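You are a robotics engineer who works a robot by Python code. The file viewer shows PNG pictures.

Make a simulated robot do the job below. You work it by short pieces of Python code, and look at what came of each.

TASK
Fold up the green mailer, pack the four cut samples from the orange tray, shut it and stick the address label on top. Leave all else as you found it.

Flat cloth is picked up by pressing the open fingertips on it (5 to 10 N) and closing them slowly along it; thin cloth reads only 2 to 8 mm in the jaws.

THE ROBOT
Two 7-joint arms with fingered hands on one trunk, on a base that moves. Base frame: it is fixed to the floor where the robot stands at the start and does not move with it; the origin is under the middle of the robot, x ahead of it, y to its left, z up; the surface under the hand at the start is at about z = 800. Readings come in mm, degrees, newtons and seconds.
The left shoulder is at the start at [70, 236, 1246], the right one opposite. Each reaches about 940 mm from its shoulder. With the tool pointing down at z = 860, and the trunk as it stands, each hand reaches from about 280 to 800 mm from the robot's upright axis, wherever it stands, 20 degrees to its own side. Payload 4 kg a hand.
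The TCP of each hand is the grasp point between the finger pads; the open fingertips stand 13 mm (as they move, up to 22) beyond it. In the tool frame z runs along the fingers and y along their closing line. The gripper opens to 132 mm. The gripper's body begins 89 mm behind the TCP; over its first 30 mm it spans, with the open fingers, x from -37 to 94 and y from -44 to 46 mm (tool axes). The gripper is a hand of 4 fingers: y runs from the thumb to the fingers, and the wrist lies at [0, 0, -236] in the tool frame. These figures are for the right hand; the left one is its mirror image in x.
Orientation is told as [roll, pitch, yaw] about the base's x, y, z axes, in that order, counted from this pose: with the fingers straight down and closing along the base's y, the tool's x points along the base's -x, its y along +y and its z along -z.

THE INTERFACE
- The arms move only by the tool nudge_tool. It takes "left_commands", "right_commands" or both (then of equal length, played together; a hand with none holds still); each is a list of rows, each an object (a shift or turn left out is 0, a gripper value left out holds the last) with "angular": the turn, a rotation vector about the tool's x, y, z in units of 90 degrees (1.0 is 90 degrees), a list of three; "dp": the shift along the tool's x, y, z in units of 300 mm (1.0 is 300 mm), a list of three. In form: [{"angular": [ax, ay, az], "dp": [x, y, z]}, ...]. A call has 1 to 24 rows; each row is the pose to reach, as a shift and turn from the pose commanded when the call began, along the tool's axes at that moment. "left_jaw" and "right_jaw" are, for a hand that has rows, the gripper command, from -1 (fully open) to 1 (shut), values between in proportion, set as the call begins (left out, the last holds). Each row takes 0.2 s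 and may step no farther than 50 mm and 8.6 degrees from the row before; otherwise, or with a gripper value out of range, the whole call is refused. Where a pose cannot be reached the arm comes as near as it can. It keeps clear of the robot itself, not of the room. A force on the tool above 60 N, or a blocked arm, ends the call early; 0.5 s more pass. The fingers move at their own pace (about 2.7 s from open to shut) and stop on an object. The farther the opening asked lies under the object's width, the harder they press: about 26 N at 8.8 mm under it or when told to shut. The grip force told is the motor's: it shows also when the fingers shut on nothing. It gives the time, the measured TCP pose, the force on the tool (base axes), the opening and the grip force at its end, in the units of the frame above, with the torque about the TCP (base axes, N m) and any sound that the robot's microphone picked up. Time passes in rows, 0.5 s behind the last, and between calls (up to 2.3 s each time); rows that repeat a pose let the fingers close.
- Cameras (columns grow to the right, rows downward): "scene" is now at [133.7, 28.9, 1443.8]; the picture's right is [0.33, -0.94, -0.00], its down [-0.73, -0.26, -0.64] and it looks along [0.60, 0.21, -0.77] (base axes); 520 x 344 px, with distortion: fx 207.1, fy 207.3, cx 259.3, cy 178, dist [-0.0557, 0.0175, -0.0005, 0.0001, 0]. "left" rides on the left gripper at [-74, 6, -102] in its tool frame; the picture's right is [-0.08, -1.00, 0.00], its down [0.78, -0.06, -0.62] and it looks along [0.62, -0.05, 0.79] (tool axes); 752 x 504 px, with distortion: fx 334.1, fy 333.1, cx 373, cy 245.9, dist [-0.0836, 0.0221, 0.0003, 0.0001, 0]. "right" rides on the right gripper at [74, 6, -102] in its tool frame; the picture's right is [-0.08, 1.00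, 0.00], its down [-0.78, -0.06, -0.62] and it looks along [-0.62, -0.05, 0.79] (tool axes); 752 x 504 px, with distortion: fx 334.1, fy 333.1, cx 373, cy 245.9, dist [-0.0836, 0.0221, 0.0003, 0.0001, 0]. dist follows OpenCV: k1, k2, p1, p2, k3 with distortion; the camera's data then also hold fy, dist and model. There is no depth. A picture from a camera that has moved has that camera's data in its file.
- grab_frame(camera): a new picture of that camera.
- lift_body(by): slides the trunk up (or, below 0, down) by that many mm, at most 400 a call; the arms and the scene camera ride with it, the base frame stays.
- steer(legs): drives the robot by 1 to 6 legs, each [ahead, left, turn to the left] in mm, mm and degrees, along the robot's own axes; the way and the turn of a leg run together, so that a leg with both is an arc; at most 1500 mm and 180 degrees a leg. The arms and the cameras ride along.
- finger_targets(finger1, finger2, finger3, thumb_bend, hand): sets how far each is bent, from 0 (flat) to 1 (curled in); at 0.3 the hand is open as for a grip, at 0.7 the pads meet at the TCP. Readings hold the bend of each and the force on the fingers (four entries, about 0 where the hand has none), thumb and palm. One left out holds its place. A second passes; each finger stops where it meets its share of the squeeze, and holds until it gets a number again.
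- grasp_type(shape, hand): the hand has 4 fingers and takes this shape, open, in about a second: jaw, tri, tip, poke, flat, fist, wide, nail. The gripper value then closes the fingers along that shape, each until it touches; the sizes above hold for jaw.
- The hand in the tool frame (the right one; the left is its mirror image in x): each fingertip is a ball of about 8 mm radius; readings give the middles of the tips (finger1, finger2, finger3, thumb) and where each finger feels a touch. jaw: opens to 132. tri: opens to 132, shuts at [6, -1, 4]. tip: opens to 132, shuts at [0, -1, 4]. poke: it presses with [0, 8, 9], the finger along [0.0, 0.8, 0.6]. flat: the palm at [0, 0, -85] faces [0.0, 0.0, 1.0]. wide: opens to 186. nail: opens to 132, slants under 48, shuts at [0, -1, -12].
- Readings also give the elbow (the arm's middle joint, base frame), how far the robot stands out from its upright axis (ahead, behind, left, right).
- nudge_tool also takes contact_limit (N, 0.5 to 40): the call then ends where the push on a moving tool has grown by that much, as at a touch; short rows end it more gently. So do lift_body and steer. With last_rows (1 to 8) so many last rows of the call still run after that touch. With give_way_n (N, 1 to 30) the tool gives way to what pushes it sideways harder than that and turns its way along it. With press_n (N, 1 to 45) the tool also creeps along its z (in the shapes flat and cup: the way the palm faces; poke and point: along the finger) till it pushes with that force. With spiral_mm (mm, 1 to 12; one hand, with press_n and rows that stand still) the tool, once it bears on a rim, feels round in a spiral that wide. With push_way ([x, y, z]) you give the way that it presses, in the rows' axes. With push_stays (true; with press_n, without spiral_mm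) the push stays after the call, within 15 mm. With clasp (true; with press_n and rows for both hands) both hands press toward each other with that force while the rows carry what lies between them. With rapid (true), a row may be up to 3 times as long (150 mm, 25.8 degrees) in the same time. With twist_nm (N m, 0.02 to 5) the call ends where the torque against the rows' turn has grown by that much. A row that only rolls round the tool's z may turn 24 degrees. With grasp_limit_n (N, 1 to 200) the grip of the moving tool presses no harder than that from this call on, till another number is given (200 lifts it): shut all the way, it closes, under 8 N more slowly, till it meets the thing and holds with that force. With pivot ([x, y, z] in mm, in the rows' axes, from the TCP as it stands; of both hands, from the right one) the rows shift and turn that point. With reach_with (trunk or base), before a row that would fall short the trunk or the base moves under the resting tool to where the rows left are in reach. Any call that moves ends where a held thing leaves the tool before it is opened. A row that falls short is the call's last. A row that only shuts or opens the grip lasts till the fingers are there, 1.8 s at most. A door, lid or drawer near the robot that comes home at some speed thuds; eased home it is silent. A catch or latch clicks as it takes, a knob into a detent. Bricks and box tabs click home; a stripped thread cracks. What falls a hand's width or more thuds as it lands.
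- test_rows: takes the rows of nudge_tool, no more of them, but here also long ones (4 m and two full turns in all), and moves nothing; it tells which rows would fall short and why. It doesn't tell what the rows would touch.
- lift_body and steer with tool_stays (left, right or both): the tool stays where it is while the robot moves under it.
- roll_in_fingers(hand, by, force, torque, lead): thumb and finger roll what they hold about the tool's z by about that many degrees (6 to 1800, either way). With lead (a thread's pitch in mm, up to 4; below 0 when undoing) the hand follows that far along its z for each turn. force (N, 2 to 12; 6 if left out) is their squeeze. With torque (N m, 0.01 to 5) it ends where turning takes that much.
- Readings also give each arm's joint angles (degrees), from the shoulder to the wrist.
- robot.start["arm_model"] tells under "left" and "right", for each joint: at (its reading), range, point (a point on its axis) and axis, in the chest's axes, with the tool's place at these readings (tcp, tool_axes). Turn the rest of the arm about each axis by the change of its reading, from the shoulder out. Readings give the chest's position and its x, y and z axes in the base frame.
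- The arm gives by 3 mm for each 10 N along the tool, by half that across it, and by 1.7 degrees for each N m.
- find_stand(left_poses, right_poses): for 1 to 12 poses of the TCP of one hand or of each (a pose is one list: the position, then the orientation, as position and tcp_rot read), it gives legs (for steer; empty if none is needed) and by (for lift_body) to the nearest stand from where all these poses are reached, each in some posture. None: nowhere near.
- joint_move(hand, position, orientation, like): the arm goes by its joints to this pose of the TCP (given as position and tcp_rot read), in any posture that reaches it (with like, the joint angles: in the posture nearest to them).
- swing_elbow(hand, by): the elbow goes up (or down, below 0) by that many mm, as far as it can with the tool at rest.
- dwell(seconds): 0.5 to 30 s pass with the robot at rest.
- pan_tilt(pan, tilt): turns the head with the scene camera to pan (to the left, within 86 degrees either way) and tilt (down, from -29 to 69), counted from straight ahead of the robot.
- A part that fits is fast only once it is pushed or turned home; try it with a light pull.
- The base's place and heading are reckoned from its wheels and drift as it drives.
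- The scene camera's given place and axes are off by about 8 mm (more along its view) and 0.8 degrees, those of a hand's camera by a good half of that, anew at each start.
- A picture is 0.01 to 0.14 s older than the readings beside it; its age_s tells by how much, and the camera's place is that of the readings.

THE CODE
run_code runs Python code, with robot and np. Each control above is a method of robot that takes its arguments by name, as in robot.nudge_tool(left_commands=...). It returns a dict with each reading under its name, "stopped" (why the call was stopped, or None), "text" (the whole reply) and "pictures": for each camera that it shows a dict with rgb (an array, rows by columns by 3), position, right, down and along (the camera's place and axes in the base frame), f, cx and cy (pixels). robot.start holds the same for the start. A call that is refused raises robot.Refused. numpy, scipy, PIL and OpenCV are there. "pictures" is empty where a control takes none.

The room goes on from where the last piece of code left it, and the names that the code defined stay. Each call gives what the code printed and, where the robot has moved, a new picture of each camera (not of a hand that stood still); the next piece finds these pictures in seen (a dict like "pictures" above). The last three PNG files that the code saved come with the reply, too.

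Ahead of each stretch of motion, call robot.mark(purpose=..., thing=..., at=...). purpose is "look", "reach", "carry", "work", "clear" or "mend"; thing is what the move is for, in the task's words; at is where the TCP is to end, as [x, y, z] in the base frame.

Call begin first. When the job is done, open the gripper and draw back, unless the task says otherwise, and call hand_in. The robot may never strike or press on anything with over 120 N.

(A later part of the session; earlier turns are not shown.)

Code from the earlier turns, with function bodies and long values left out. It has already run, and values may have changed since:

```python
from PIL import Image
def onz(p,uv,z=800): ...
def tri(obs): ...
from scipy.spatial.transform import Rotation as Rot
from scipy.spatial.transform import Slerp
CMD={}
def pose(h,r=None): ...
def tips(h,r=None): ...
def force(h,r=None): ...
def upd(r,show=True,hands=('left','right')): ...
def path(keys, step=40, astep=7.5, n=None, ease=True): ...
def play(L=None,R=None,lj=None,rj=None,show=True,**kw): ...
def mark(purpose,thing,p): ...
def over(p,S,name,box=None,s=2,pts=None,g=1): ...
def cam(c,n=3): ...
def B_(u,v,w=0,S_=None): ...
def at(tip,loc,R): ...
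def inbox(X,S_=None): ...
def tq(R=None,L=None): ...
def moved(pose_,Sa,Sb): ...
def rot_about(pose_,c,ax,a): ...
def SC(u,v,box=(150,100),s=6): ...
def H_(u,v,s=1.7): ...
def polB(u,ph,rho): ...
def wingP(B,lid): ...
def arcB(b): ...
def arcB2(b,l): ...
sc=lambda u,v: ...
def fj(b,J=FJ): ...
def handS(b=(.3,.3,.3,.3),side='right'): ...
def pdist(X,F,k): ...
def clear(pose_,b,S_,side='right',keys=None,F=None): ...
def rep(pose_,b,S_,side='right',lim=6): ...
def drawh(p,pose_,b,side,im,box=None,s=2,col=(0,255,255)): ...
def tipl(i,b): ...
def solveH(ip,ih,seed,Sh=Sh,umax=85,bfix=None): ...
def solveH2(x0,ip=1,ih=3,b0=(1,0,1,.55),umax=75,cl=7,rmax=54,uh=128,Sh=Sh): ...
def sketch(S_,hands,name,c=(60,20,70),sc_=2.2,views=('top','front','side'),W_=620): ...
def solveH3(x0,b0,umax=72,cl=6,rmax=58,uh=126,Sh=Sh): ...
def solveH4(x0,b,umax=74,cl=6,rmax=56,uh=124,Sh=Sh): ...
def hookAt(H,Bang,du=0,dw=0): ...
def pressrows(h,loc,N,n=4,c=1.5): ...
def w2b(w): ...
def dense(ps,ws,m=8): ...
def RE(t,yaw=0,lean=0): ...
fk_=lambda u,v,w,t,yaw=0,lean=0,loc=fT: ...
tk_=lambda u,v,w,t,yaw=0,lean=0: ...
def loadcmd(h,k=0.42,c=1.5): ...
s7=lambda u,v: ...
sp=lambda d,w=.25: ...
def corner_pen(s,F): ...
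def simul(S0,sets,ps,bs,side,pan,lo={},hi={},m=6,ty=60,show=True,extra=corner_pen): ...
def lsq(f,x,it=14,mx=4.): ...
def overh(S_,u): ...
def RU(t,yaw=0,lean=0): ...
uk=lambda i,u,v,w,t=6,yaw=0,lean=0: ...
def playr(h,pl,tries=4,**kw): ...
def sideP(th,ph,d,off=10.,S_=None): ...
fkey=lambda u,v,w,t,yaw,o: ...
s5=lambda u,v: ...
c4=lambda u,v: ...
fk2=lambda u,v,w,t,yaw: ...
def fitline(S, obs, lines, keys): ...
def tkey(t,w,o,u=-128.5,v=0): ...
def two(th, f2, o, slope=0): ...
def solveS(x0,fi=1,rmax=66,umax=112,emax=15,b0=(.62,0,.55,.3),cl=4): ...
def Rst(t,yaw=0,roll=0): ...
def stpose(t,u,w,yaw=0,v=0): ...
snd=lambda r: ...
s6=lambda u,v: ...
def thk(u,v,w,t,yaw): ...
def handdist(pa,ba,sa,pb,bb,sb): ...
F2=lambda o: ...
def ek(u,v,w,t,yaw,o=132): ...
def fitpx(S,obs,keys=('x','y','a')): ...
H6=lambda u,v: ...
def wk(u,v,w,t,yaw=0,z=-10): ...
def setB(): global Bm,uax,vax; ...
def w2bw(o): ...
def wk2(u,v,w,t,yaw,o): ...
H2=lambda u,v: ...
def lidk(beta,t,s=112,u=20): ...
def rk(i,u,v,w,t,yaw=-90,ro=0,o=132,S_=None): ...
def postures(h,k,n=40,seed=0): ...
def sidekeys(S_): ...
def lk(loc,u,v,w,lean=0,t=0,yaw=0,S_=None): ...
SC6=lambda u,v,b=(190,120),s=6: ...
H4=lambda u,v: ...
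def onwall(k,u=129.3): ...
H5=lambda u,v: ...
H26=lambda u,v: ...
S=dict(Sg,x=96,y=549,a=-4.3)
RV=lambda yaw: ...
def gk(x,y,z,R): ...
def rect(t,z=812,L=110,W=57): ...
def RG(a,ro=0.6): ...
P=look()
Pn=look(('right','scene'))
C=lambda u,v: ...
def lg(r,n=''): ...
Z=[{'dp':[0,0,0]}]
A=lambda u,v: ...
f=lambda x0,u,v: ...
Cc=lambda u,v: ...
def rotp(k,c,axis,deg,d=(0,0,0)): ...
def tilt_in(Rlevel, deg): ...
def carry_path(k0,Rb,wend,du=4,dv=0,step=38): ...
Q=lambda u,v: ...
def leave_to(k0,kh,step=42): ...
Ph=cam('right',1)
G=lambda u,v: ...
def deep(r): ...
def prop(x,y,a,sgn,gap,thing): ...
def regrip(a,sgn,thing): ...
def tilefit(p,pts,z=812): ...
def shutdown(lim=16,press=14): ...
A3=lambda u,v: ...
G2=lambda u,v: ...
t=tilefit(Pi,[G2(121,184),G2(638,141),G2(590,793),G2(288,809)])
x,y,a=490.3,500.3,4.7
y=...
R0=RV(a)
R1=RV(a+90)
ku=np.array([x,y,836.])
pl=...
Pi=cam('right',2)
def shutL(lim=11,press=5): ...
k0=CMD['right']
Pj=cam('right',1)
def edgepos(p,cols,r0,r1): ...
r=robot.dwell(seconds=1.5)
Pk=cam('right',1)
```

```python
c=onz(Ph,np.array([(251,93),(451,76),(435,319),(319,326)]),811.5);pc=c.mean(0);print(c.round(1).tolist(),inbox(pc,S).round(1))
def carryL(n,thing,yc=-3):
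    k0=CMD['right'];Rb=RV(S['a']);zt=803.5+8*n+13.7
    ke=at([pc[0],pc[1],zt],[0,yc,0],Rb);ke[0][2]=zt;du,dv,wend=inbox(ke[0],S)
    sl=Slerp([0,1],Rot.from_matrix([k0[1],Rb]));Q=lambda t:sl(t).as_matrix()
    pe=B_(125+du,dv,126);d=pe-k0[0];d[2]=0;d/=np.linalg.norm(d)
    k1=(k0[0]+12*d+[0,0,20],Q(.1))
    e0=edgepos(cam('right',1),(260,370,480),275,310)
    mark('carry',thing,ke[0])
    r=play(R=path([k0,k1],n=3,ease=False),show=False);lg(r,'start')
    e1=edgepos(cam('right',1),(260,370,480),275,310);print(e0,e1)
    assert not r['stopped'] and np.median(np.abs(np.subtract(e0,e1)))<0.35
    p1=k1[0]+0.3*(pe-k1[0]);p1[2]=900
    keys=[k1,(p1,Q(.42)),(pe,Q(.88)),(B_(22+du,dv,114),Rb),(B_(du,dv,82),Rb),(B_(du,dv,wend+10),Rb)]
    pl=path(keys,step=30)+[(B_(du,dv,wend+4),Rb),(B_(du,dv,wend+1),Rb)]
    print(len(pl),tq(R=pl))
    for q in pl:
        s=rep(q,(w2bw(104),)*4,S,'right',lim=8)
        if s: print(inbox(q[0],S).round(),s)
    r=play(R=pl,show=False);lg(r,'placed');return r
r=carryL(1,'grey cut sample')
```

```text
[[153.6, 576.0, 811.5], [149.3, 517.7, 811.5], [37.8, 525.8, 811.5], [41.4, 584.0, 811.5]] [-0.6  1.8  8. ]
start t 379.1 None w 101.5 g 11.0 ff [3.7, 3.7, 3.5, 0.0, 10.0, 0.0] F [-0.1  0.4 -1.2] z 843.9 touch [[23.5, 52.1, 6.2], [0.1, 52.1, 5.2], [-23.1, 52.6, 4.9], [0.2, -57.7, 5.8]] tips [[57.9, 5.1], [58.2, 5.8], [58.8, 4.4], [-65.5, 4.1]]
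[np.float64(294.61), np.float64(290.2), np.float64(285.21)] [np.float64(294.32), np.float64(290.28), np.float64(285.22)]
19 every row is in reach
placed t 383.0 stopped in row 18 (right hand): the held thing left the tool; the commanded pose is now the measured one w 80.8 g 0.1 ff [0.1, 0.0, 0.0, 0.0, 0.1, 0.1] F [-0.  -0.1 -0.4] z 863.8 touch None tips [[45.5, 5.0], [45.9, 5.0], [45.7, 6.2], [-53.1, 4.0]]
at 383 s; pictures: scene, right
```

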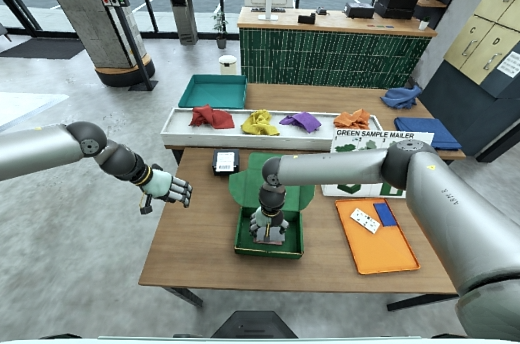

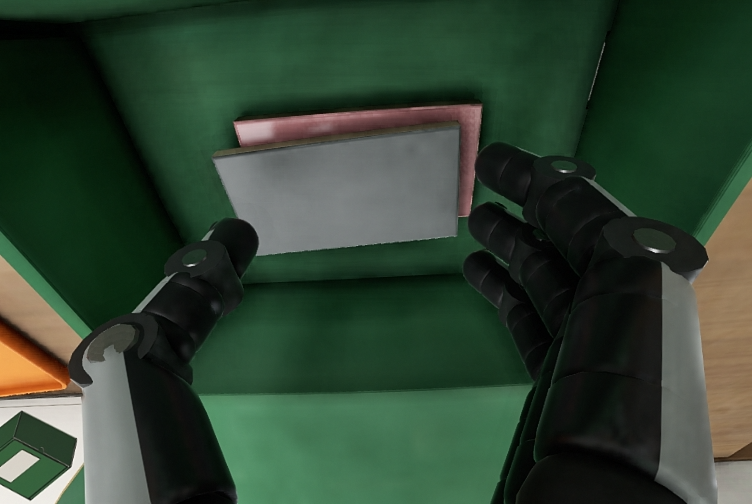

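```python
print(r.get('heard'),r['text'][-300:])
Pq=cam('right',3);over(Pq,S,'a.png',None,1.6,g=0.7)
c=onz(Pq,np.array([(214,157),(459,125),(458,236),(250,257)]),819.5);print([inbox(q,S).round(1).tolist() for q in c])
c2=onz(Pq,np.array([(234,124),(482,104),(470,216)]),811.5);print([inbox(q,S).round(1).tolist() for q in c2])
Ps=cam('scene',4);over(Ps,None,'b.png',(305,115,450,215),7)
over(Pn['right'],None,'c.png',(200,380,520,504),4)
```

```text
None out: [540.0, 288.0, 612.0, 366.0]
chest position: [899.3, -628.0, 1381.8]
chest axes: [[-0.1244, 0.9922, -0.0034], [-0.9922, -0.1244, -0.0012], [-0.0016, 0.0032, 1.0]]
head pan, tilt: [0.0, 52.0]
stopped in row 18 (right hand): the held thing left the tool; the commanded pose is now the measured one
[[65.9, -16.2, 16.0], [-44.1, -22.2, 16.0], [-48.2, 37.2, 16.0], [66.6, 43.3, 16.0]]
[[55.4, -27.8, 8.0], [-55.4, -28.2, 8.0], [-55.8, 30.2, 8.0]]
at 386 s; pictures: a.png, b.png, c.png
```

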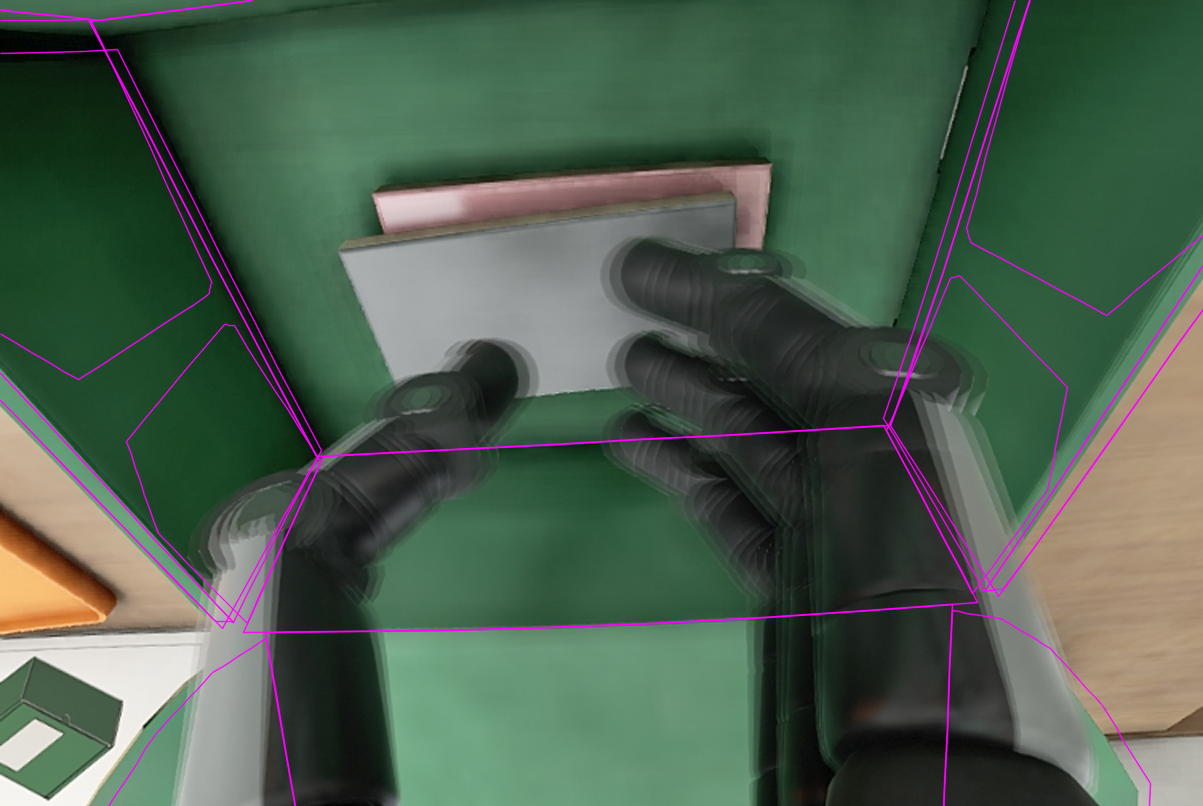

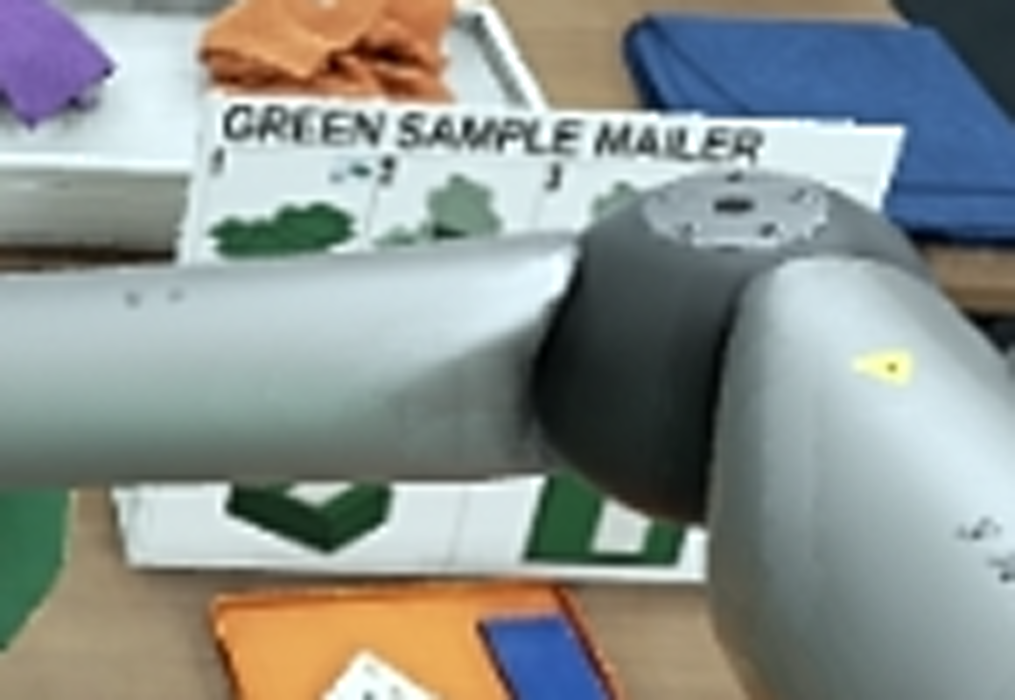

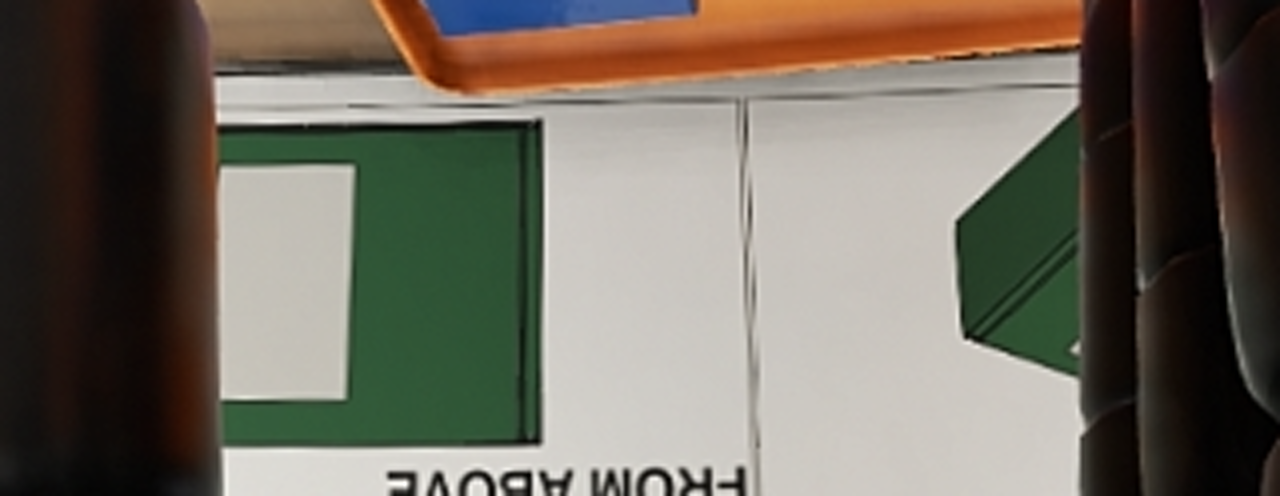

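```python
B7=lambda u,v:(305+(u+.5)/7-.5,115+(v+.5)/7-.5)
C4=lambda u,v:(200+(u+.5)/4-.5,380+(v+.5)/4-.5)
print(tri([(Ps,B7(527,558)),(Pn['right'],C4(541,120))]))
print('bottom',onz(Ps,np.array([B7(130,565),B7(700,580)]),802).round(1).tolist())
for z in (1000,1050,1100): print(z,onz(Ps,np.array([B7(210,97),B7(905,128)]),z).round(1).tolist())
S0=P['scene'];print(tri([(S0,(381.2,182.0)),(Pn['right'],C4(541,443))]))
over(S0,None,'b.png',(305,115,450,215),7)
```

```text
(array([612.5, 746.4, 817.1]), [1.0, 1.0])
bottom [[353.9, 748.5, 802.0], [739.1, 741.0, 802.0]]
1000 [[397.8, 977.9, 1000.0], [866.8, 968.4, 1000.0]]
1050 [[367.4, 913.5, 1050.0], [796.1, 904.7, 1050.0]]
1100 [[337.1, 849.0, 1100.0], [725.4, 841.1, 1100.0]]
(array([608. , 774.9, 874.3]), [4.8, 4.8])
at 386 s; pictures: b.png
```

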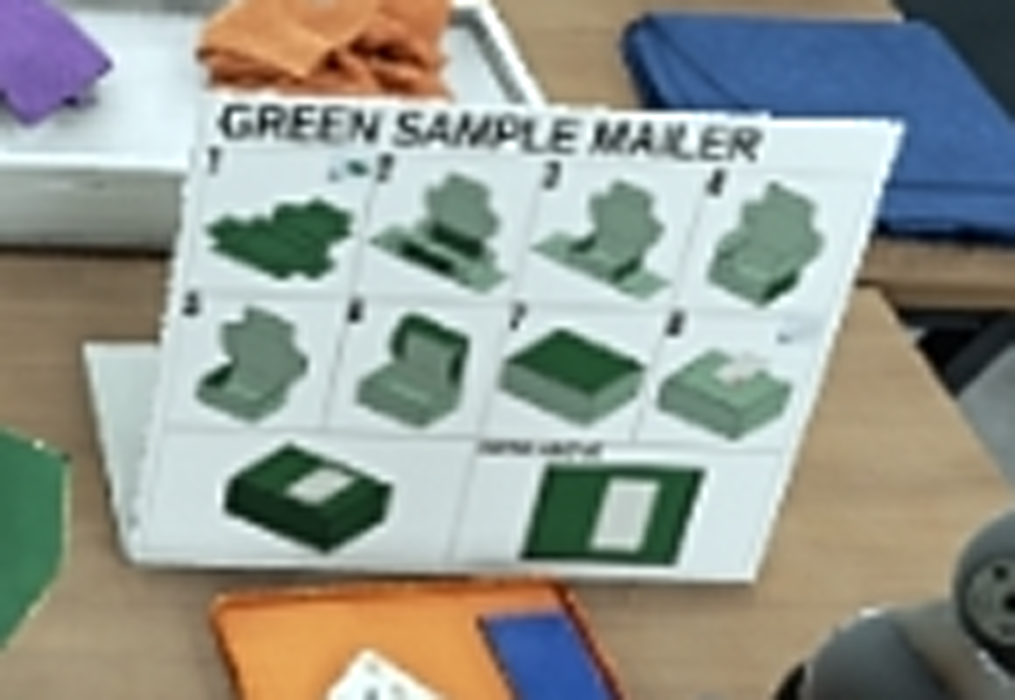

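```python
x,y,a=508.4,623.3,-44.3;R=RV(a)
def gl(x,y,z,R): return at([x,y,z],[0,-2,5],R)
k0=CMD['right'];kh=gl(x,y,842,R)
mark('reach','terrazzo cut sample',gl(x,y,813,R)[0])
pl=leave_to(k0,kh)+[gl(x,y,z,R) for z in (824,816.5,813.3)]
print(len(pl),tq(R=pl))
for q in pl:
    s=rep(q,(w2bw(116),)*4,S,'right',lim=10)
    if s and 'table' not in s: print(inbox(q[0],S).round(),s)
r=play(R=pl,rj=1-2*116/186,show=False);lg(r,'down');print(tips('right').round(1))
```

```text
15 every row is in reach
down t 388.8 None w 117.0 g 0.0 ff [0.1, 0.0, 0.0, 0.1, 2.1, 0.0] F [-0.5 -1.   2.9] z 817.4 touch [None, None, None, [-0.2, -72.5, 12.7]] tips [[65.4, 4.5], [65.7, 5.7], [65.7, 5.8], [-67.8, 4.1]]
[[447.3 655.8 813.4]
 [462.6 672.  812.2]
 [478.3 688.2 812.1]
 [558.3 579.  812.8]]
at 389 s; pictures: scene, right
```

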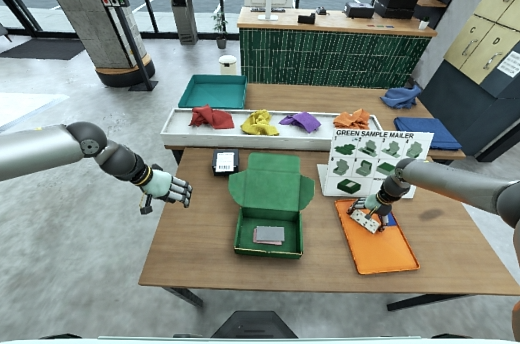

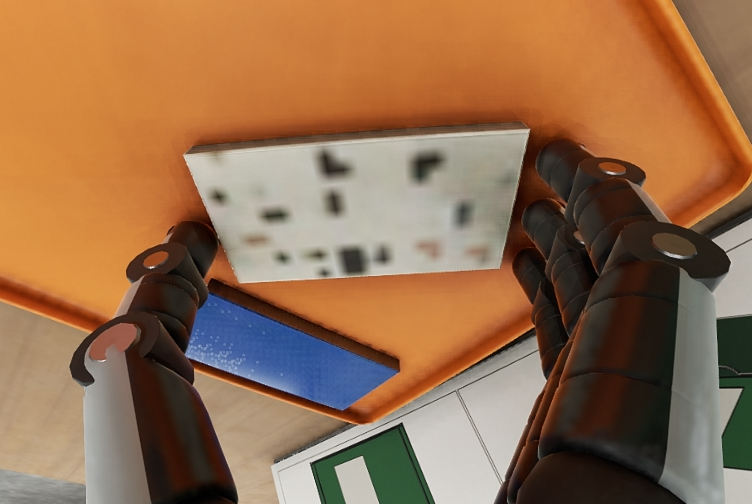

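```python
Pi=cam('right',2)
def intool(p,pts,z=812):
    c=onz(p,np.array(pts),z);pm=pose('right');t=(c-pm[0])@pm[1];print(t[:,:2].round(1).tolist(),t.mean(0).round(1));return t.mean(0)
m=intool(Pi,[(184,154),(530,128),(499,267),(240,282)])
print(pose('right')[0],CMD['right'][0])
print('blue',onz(Pi,np.array([(208,293),(400,373),(345,410)]),812)[:,:2].round(1).tolist())
```

```text
[[37.1, -57.3], [36.7, 54.3], [-22.2, 53.5], [-21.6, -57.2]] [ 7.5 -1.7  5.4]
[509.4 625.8 817.4] [507.  624.7 818.3]
blue [[581.4, 593.7], [572.3, 705.0], [629.0, 709.8]]
at 389 s; pictures: none, as the robot has not moved
```

```python
CMD['right']=(np.array([508.5,625.3,816.5]),CMD['right'][1])
k0=CMD['right'];k1=(k0[0]+k0[1]@[6.5,0,0]+[0,0,1.0],k0[1])
mark('reach','terrazzo cut sample',k1[0])
r=play(R=[(k0[0]+k0[1]@[2,0,0]+[0,0,1.4],k0[1]),k1],show=False);lg(r,'shift')
r=shutL(12,4)
print(CMD['right'][0])
def tk(x,y,a,al=0,h=0,z0=817.2):
    # hand pose with the tile's middle over (x,y), the thumb's end tipped up by al about the fingers' bottom edge
    R=RV(a);k=at([x,y,z0],[0,-3,0],R);e=-R[:,1];ax=np.cross(e,[0,0,1.])
    return rotp(k,np.array([x,y,804.])-55*e,ax,al,[0,0,h])
def propL(keys,thing,n):
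    pl=path([CMD['right']]+keys,n=n)+[tk(606,530,5,9,2.5),tk(607,530,5,7.5,0.8)]
    print(tq(R=pl))
    for q in pl:
        th=q[0]+q[1]@[0,-65,4];print(q[0].round(),'thumb',th.round())
    return pl
c0=CMD['right'][0]+CMD['right'][1]@[0,-3,0]
pl=propL([tk(c0[0]+8,c0[1]-18,-40,0,0.3),tk(530,560,-22,0,0.3),tk(556,534,-2,2,1.2),tk(574,529,5,8,2.5),tk(596,529.5,5,9,2.8)],'terrazzo',10)
```

```text
shift t 389.7 None w 116.0 g 0.1 ff [0.0, 0.0, 0.0, 0.1, 0.0, 0.1] F [-1.8  0.3  0.4] z 817.2 touch None tips [[65.4, 4.5], [65.7, 5.7], [65.7, 5.8], [-67.2, 3.1]]
press t 390.4 None w 116.3 g 0.1 ff [0.2, 0.1, 0.7, 0.1, 0.4, 0.0] F [0.2 0.4 1.6] z 816.4 touch [None, None, [-23.3, 69.5, 12.3], [-0.4, -68.3, 12.5]] tips [[65.4, 4.5], [65.7, 5.7], [65.7, 5.8], [-67.9, 2.6]]
shut t 392.0 None w 102.1 g 12.2 ff [4.4, 4.7, 4.3, 0.0, 11.7, 0.0] F [-0.4  0.3  2.9] z 816.8 touch [[22.7, 57.6, 7.3], [0.0, 53.0, 6.0], [-23.2, 52.8, 6.0], [0.2, -58.4, 3.9]] tips [[58.1, 5.1], [57.8, 4.2], [58.1, 5.1], [-63.9, 2.6]]
seat t 392.6 None w 101.6 g 11.6 ff [5.8, 5.4, 5.3, 0.1, 12.4, 0.0] F [ 0.2 -0.8  5.4] z 816.7 touch [[23.0, 57.1, 8.9], [-0.2, 52.9, 6.0], [-22.6, 53.5, 6.6], [0.1, -58.5, 4.2]] tips [[58.1, 5.1], [57.8, 4.2], [58.1, 5.1], [-64.3, 4.2]]
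[504.  620.6 815.1]
every row is in reach
[512. 602. 818.] thumb [562. 561. 814.]
[517. 588. 818.] thumb [571. 550. 814.]
[521. 574. 818.] thumb [578. 543. 814.]
[526. 563. 818.] thumb [586. 537. 814.]
[533. 552. 818.] thumb [596. 534. 814.]
[541. 543. 819.] thumb [605. 531. 816.]
[550. 536. 820.] thumb [614. 531. 818.]
[558. 531. 823.] thumb [623. 532. 824.]
[568. 529. 827.] thumb [633. 534. 832.]
[590. 529. 828.] thumb [655. 535. 834.]
[600. 530. 828.] thumb [665. 535. 834.]
[602. 530. 825.] thumb [667. 535. 829.]
at 393 s; pictures: scene, right
```

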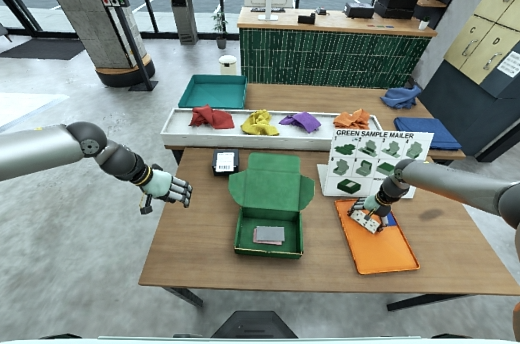

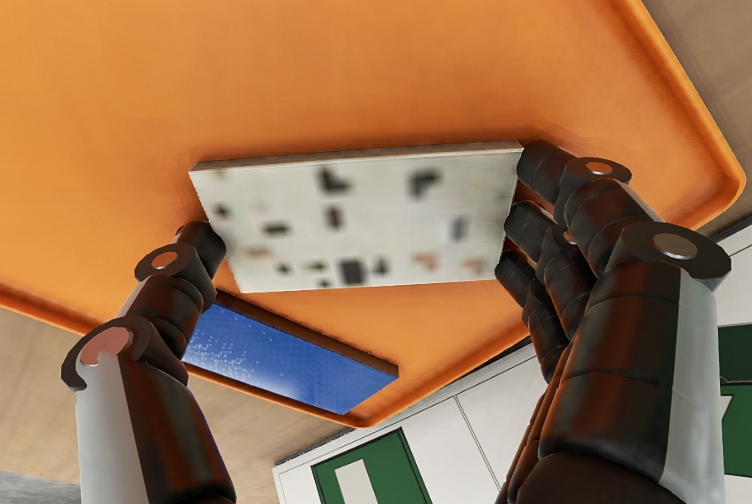

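```python
def tk(x,y,a,al=0,h=0,z0=816.7):
    R=RV(a);k=at([x,y,z0],[0,-3,0],R);e=-R[:,1];ax=np.cross(e,[0,0,1.])
    return rotp(k,np.array([x,y,804.])-55*e,ax,al,[0,0,h])
def regripL(thing,a=5,x=607,y=530):
    k0=CMD['right'];R=RV(a);e=-R[:,1];ax=np.cross(e,[0,0,1.])
    R4=Rot.from_rotvec(np.radians(4.0)*ax).as_matrix()@R
    f=k0[0]+k0[1]@[0,58,5];kd=at([f[0],f[1],812.2],[0,58,5],R4)
    mark('reach',thing,kd[0])
    r=play(R=[k0,(0.5*(k0[0]+kd[0]),R4),kd],rj=1-2*110/186,show=False);lg(r,'down');print(tips('right').round(1))
    assert force('right')[2]<6
    r=robot.nudge_tool(right_commands=Z*3,right_jaw=1,grasp_limit_n=16);upd(r,False);lg(r,'shut');return r
pl=propL([tk(c0[0]+8,c0[1]-18,-40,0,0),tk(530,560,-22,0,0),tk(556,534,-2,2,1.2),tk(574,529,5,8,2.8),tk(596,529.5,5,9,3)],'terrazzo',10)
mark('work','terrazzo cut sample',pl[-1][0])
r=play(R=pl,show=False);lg(r,'prop')
Pe=cam('right',1);over(Pe,None,'a.png',None,1,g=0.8)
if not r['stopped'] and r['right_gripper_width']>97: r=regripL('terrazzo cut sample')
```

```text
every row is in reach
[512. 602. 817.] thumb [562. 561. 813.]
[517. 588. 817.] thumb [571. 550. 813.]
[521. 574. 817.] thumb [578. 543. 813.]
[526. 563. 817.] thumb [586. 537. 813.]
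[533. 552. 817.] thumb [596. 534. 814.]
[541. 543. 818.] thumb [605. 531. 815.]
[550. 536. 819.] thumb [614. 531. 817.]
[558. 531. 822.] thumb [623. 532. 823.]
[568. 529. 826.] thumb [633. 534. 831.]
[590. 529. 828.] thumb [655. 535. 834.]
[600. 530. 827.] thumb [665. 535. 833.]
[602. 530. 824.] thumb [667. 535. 829.]
prop t 395.6 None w 101.2 g 11.5 ff [6.3, 4.6, 4.1, 0.1, 11.1, 0.1] F [-0.6 -1.1  0.9] z 825.7 touch [[24.1, 57.0, 9.7], [-0.2, 51.6, 5.6], [-22.7, 51.8, 4.8], [-0.3, -58.0, 6.5]] tips [[57.9, 5.2], [57.8, 4.2], [58.1, 5.1], [-65.1, 4.5]]
down t 397.5 None w 110.0 g 0.0 ff [0.7, 0.1, 0.0, 0.1, 0.2, 0.0] F [-0.2  0.3 -0.3] z 821.6 touch [[23.9, 68.9, 13.5], None, None, None] tips [[64.5, 4.9], [62.3, 5.3], [61.7, 4.6], [-67.5, 3.5]]
[[541.9 503.2 812.3]
 [542.1 526.1 812.2]
 [540.6 548.2 813. ]
 [670.9 537.8 822.6]]
shut t 398.7 None w 101.0 g 15.6 ff [5.1, 5.2, 5.0, 0.0, 16.3, 0.1] F [ 1.4 -0.7  2. ] z 821.9 touch [[22.9, 52.0, 6.0], [-0.2, 52.1, 5.6], [-23.0, 51.6, 5.4], [-0.2, -58.3, 3.2]] tips [[57.6, 5.0], [57.3, 5.0], [57.2, 5.0], [-65.1, 4.3]]
at 399 s; pictures: scene, right, a.png
```

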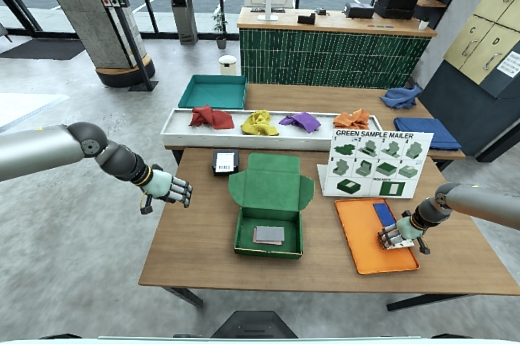

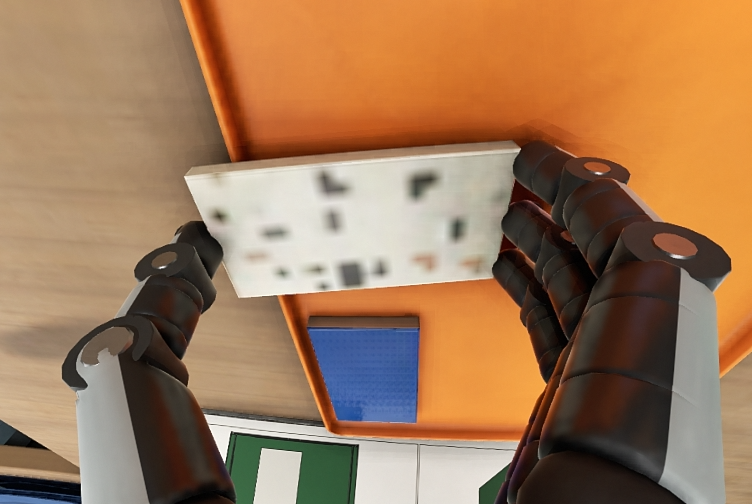

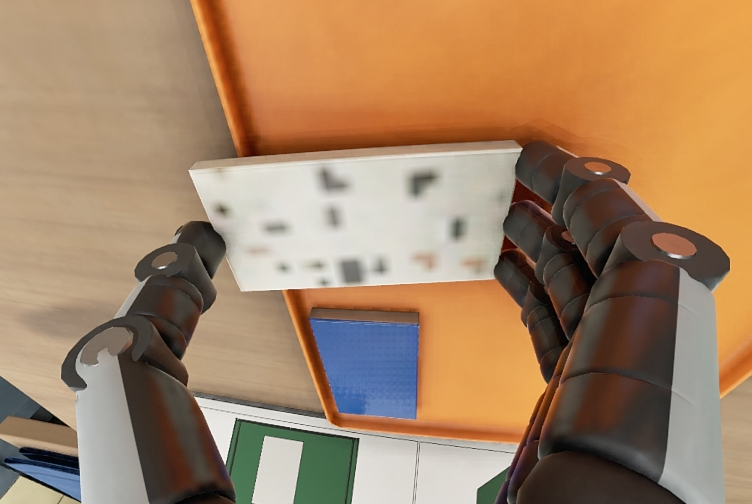

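```python
def carryD(n,thing,u,v,ya,xc=2.0):
    k0=CMD['right'];R=RV(S['a']+ya);e=-R[:,1];ax=np.cross(e,[0,0,1.])
    Rb=Rot.from_rotvec(np.radians(-3.6)*ax).as_matrix()@R
    ke=at(B_(u,v,8*n),[xc,-3,10],Rb);du,dv,wend=inbox(ke[0],S)
    sl=Slerp([0,1],Rot.from_matrix([k0[1],Rb]));Q=lambda t:sl(t).as_matrix()
    pe=B_(125+du,dv,126)
    k1=(k0[0]+[-8,0,22],Q(.1))
    mark('carry',thing,ke[0])
    r=play(R=[(k0[0]+[0,0,3],k0[1]),(k0[0]+[-2,0,11],Q(.04)),k1],show=False);lg(r,'start')
    tc=np.array(r['right_touch'],float);assert not r['stopped'] and tc[:,2].max()<7.3 and tc[3,2]<5.2
    p1=k1[0]+0.3*(pe-k1[0]);p1[2]=900
    keys=[k1,(p1,Q(.42)),(pe,Q(.88)),(B_(22+du,dv,114),Rb),(B_(du,dv,82),Rb),(B_(du,dv,wend+10),Rb)]
    pl=path(keys,step=32)+[(B_(du,dv,wend+4),Rb),(B_(du,dv,wend+0.7),Rb)]
    print(len(pl),tq(R=pl))
    for q in pl:
        s=rep(q,(w2bw(104),)*4,S,'right',lim=8)
        if s: print(inbox(q[0],S).round(),s)
    r=play(R=pl,show=False);lg(r,'placed');return r
r=carryD(2,'terrazzo cut sample',12.5,8,2)
```

```text
start t 399.8 None w 100.4 g 16.2 ff [5.3, 5.3, 5.2, 0.0, 16.8, 0.0] F [ 0.5  0.  -0.9] z 843.7 touch [[22.9, 51.1, 6.3], [0.4, 51.7, 7.3], [-22.8, 51.8, 7.0], [0.2, -58.0, 2.6]] tips [[57.6, 5.0], [57.3, 5.0], [57.2, 5.0], [-64.3, 4.3]]
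Traceback (most recent call last):
  File "code246", line 19, in <module>
    r=carryD(2,'terrazzo cut sample',12.5,8,2)
  File "code246", line 10, in carryD
    tc=np.array(r['right_touch'],float);assert not r['stopped'] and tc[:,2].max()<7.3 and tc[3,2]<5.2
                                               ^^^^^^^^^^^^^^^^^^^^^^^^^^^^^^^^^^^^^^^^^^^^^^^^^^^^^^
AssertionError
at 400 s; pictures: scene, right
```

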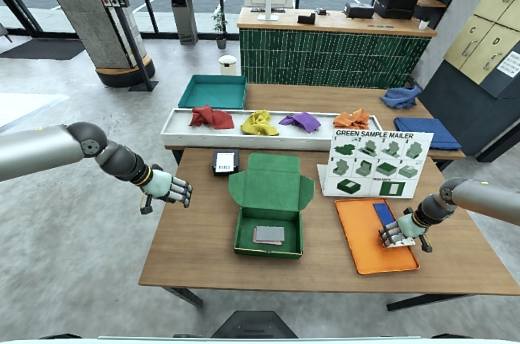

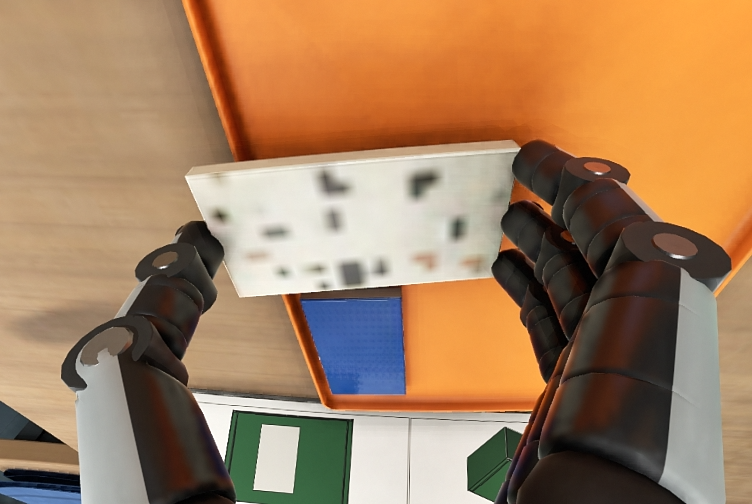

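```python
def lev(a,roll):
    R=RV(a);e=-R[:,1];return Rot.from_rotvec(np.radians(roll)*np.cross(e,[0,0,1.])).as_matrix()@R
def seatF(thing,y=530,xr=416,push=9.0):
    k0=CMD['right'];Rl=lev(5,-3.6)
    ks=lambda dz:at([xr,y,817+dz],[0,40,13.6],Rl)
    pl=path([k0,(ks(14)[0]+[22,2,2],Rl),ks(7)],step=36)+[ks(2),ks(-2),ks(-5.5),ks(-push)]
    mark('work',thing,ks(-4)[0])
    r=play(R=pl,show=False);lg(r,'seat');return r
Pk=cam('right',1)
r=seatF('terrazzo cut sample')
Pe=cam('right',1)
Image.fromarray(np.hstack([over(Pk,None,None,(440,120,580,310),4,g=0.7),over(Pe,None,None,(440,120,580,310),4,g=0.7)])).save('a.png')
```

```text
seat t 401.8 None w 99.7 g 16.2 ff [5.5, 5.7, 5.5, 0.0, 18.0, 0.0] F [ 2.7 -1.2  9.1] z 823.1 touch [[22.5, 52.5, 5.4], [-0.1, 50.9, 4.8], [-22.3, 51.3, 4.1], [0.5, -59.2, 2.4]] tips [[56.5, 5.8], [56.9, 4.6], [57.2, 5.0], [-64.4, 3.2]]
at 402 s; pictures: scene, right, a.png
```

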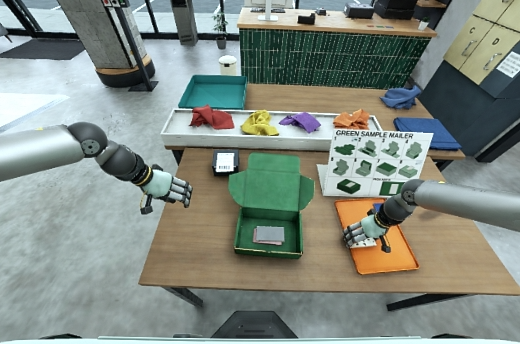

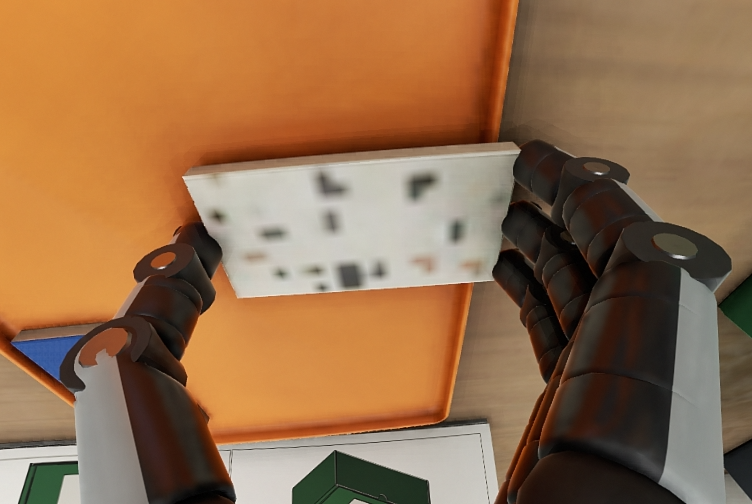

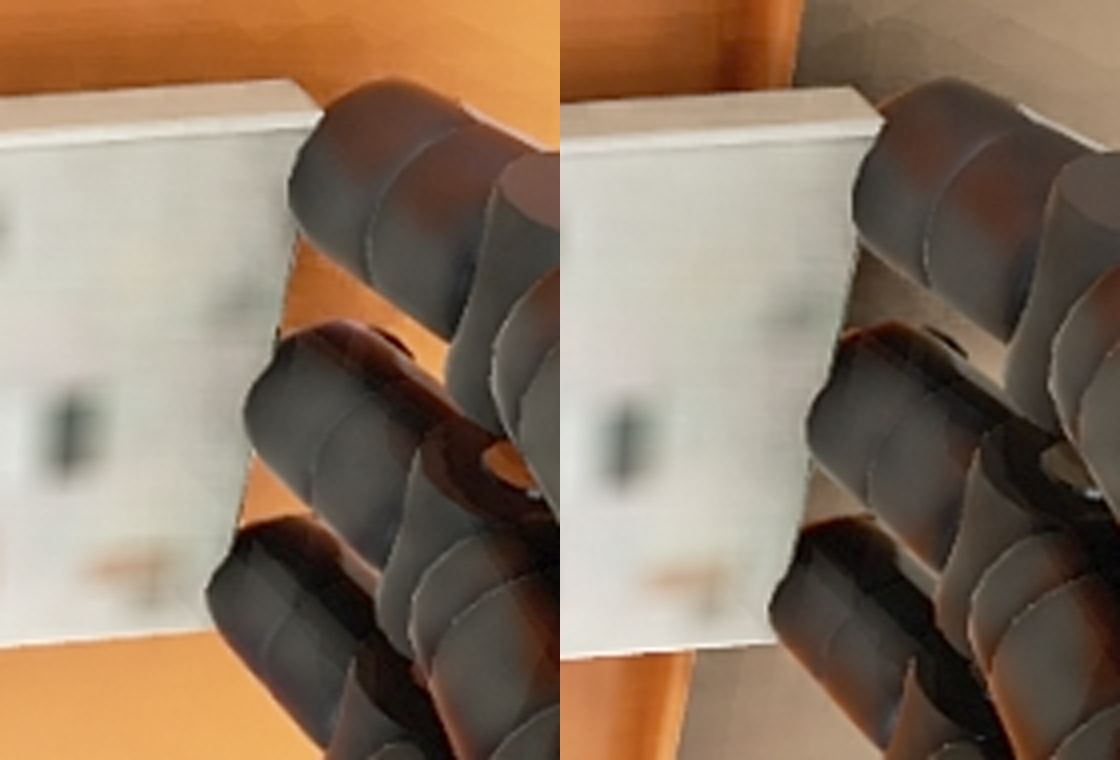

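```python
k0=CMD['right']
r=play(R=[(k0[0]-[0,0,d],k0[1]) for d in (2,4.2)],show=False);lg(r,'seat')
Pe2=cam('right',1)
k0=CMD['right'];mark('carry','terrazzo cut sample',B_(12,8,26))
r=play(R=[(k0[0]+[0,0,d],k0[1]) for d in (6,14,24)],show=False);lg(r,'lift')
Pe3=cam('right',1)
Image.fromarray(np.hstack([over(p,None,None,(440,120,560,310),3.5,g=0.7) for p in (Pk,Pe2,Pe3)])).save('a.png')
```

```text
seat t 402.4 None w 99.7 g 15.8 ff [5.3, 5.4, 5.3, 0.0, 22.6, 0.0] F [ 2.4 -2.7 15.1] z 821.8 touch [[23.3, 52.1, 5.3], [0.4, 50.9, 4.0], [-22.9, 50.7, 5.0], [-0.6, -62.0, 5.1]] tips [[56.5, 5.8], [56.9, 4.6], [57.2, 5.0], [-64.4, 3.2]]
lift t 403.5 None w 99.7 g 16.6 ff [5.7, 5.8, 5.7, 0.1, 17.3, 0.1] F [-0.  -0.3 -1.7] z 839.3 touch [[23.2, 51.6, 5.0], [0.0, 51.1, 5.0], [-23.4, 51.2, 5.2], [0.2, -59.1, 3.0]] tips [[56.5, 5.8], [56.9, 4.6], [57.2, 5.0], [-64.4, 3.2]]
at 403 s; pictures: scene, right, a.png
```

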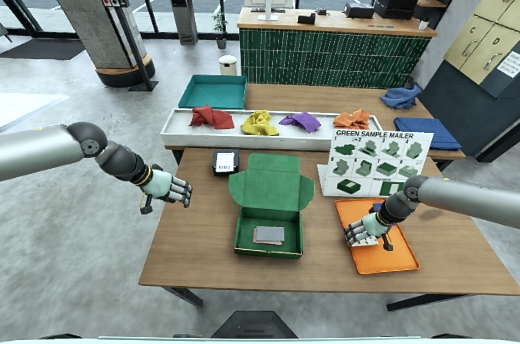

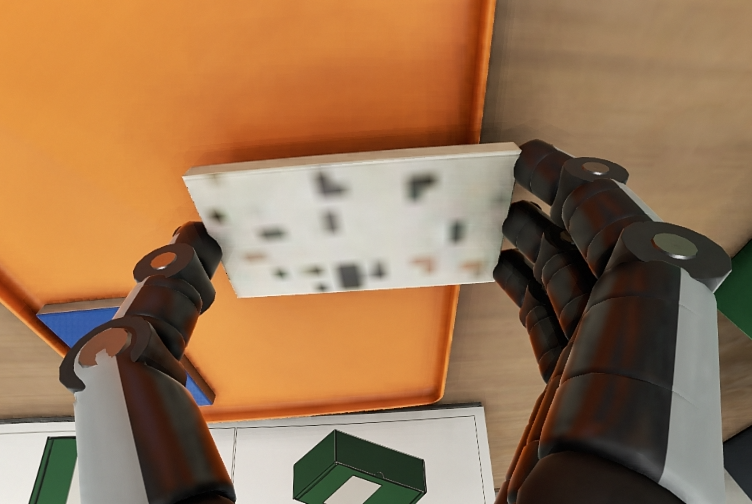

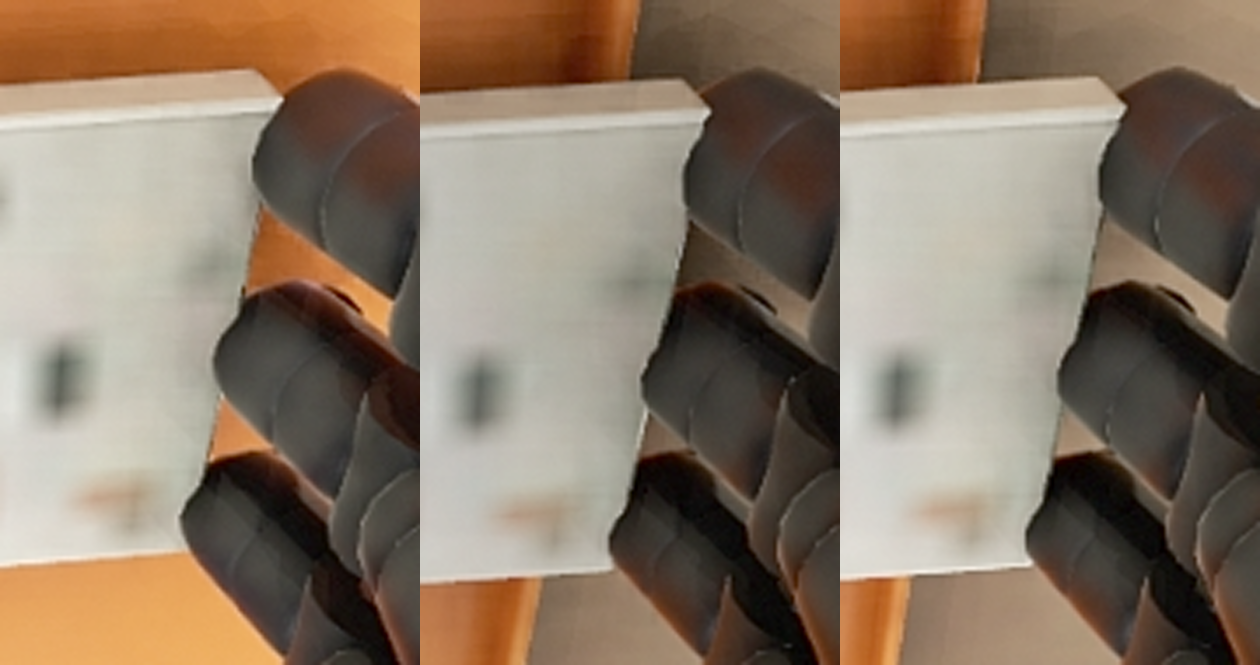

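```python
def carryD(n,thing,u,v,ya,xc=1.5,roll=-3.0,zb=9.5):
    k0=CMD['right'];Rb=lev(S['a']+ya,roll)
    ke=at(B_(u,v,8*n),[xc,-3.5,zb],Rb);du,dv,wend=inbox(ke[0],S)
    sl=Slerp([0,1],Rot.from_matrix([k0[1],Rb]));Q=lambda t:sl(t).as_matrix()
    pe=B_(125+du,dv,126)
    mark('carry',thing,ke[0])
    p1=k0[0]+0.35*(pe-k0[0]);p1[2]=902
    keys=[k0,(p1,Q(.42)),(pe,Q(.88)),(B_(22+du,dv,114),Rb),(B_(du,dv,82),Rb),(B_(du,dv,wend+10),Rb)]
    pl=path(keys,step=32)+[(B_(du,dv,wend+4),Rb),(B_(du,dv,wend+0.7),Rb)]
    print(len(pl),tq(R=pl))
    for q in pl:
        s=rep(q,(w2bw(104),)*4,S,'right',lim=8)
        if s: print(inbox(q[0],S).round(),s)
    r=play(R=pl,show=False);lg(r,'placed');return r
r=carryD(2,'terrazzo cut sample',12.5,8,2)
```

```text
16 every row is in reach
placed t 407.0 None w 99.2 g 15.6 ff [5.4, 5.7, 5.4, 0.1, 16.4, 0.0] F [-0.7 -0.9  3.7] z 834.4 touch [[22.7, 50.0, 5.7], [0.2, 50.9, 5.1], [-23.8, 51.7, 4.9], [0.2, -58.8, 2.3]] tips [[56.5, 5.8], [56.9, 4.6], [57.2, 5.0], [-64.4, 3.2]]
at 407 s; pictures: scene, right
```

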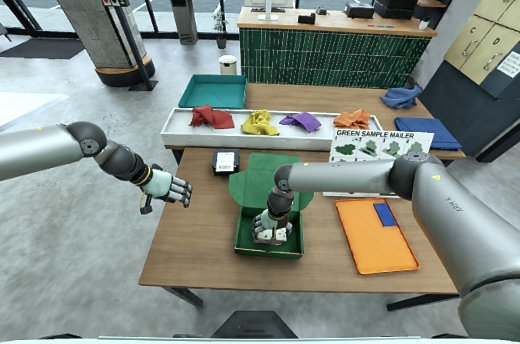

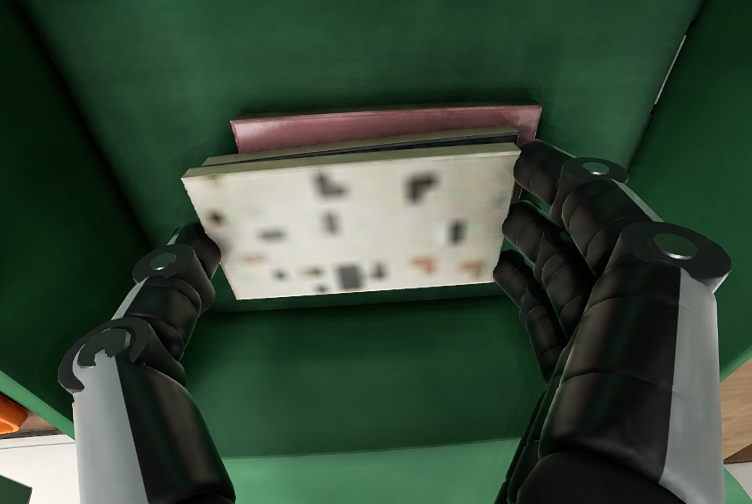

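```python
k0=CMD['right'];k0=(k0[0]+[0,0,1],k0[1])
mark('clear','terrazzo cut sample',k0[0]+[0,0,20])
r=play(R=[k0]*2,rj=1-2*113/186,show=False);lg(r,'open')
Ph2=cam('right',1)
CMD['right']=(0.5*(CMD['right'][0]+pose('right')[0]),CMD['right'][1]);k0=CMD['right']
x,y,a=602.3,651.5,-85.3;R=RV(a)
kh=(np.array([x,y,845.]),R)
mark('reach','blue cut sample',[x,y,817])
pl=leave_to(k0,kh);print(len(pl),tq(R=pl))
for q in pl:
    s=rep(q,(w2bw(113),)*4,S,'right',lim=10)
    if s and 'table' not in s: print(inbox(q[0],S).round(),s)
r=play(R=pl,show=False);lg(r,'hover');print(pose('right')[0],CMD['right'][0],tips('right').round(1))
Pi=cam('right',3);over(Pi,None,'b.png',(170,60,640,340),2.6,g=0.7);over(Ph2,None,'a.png',None,1,g=0.7)
```

```text
open t 408.5 None w 112.4 g 0.1 ff [0.0, 0.0, 0.0, 0.1, 0.2, 0.1] F [0.  0.2 0.2] z 832.7 touch None tips [[65.1, 5.0], [65.2, 4.7], [63.6, 4.8], [-66.9, 4.7]]
15 every row is in reach
hover t 412.7 None w 112.5 g 0.0 ff [0.0, 0.1, 0.0, 0.0, 0.0, 0.0] F [-0.1  0.1  0. ] z 845.0 touch None tips [[65.1, 5.0], [65.2, 4.7], [63.6, 4.8], [-66.9, 4.7]]
[600.8 655.4 845. ] [602.3 651.5 845. ] [[572.9 718.5 840.3]
 [595.7 720.4 840.6]
 [618.9 720.6 840.5]
 [606.7 588.7 839.9]]
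at 413 s; pictures: scene, right, b.png, a.png
```

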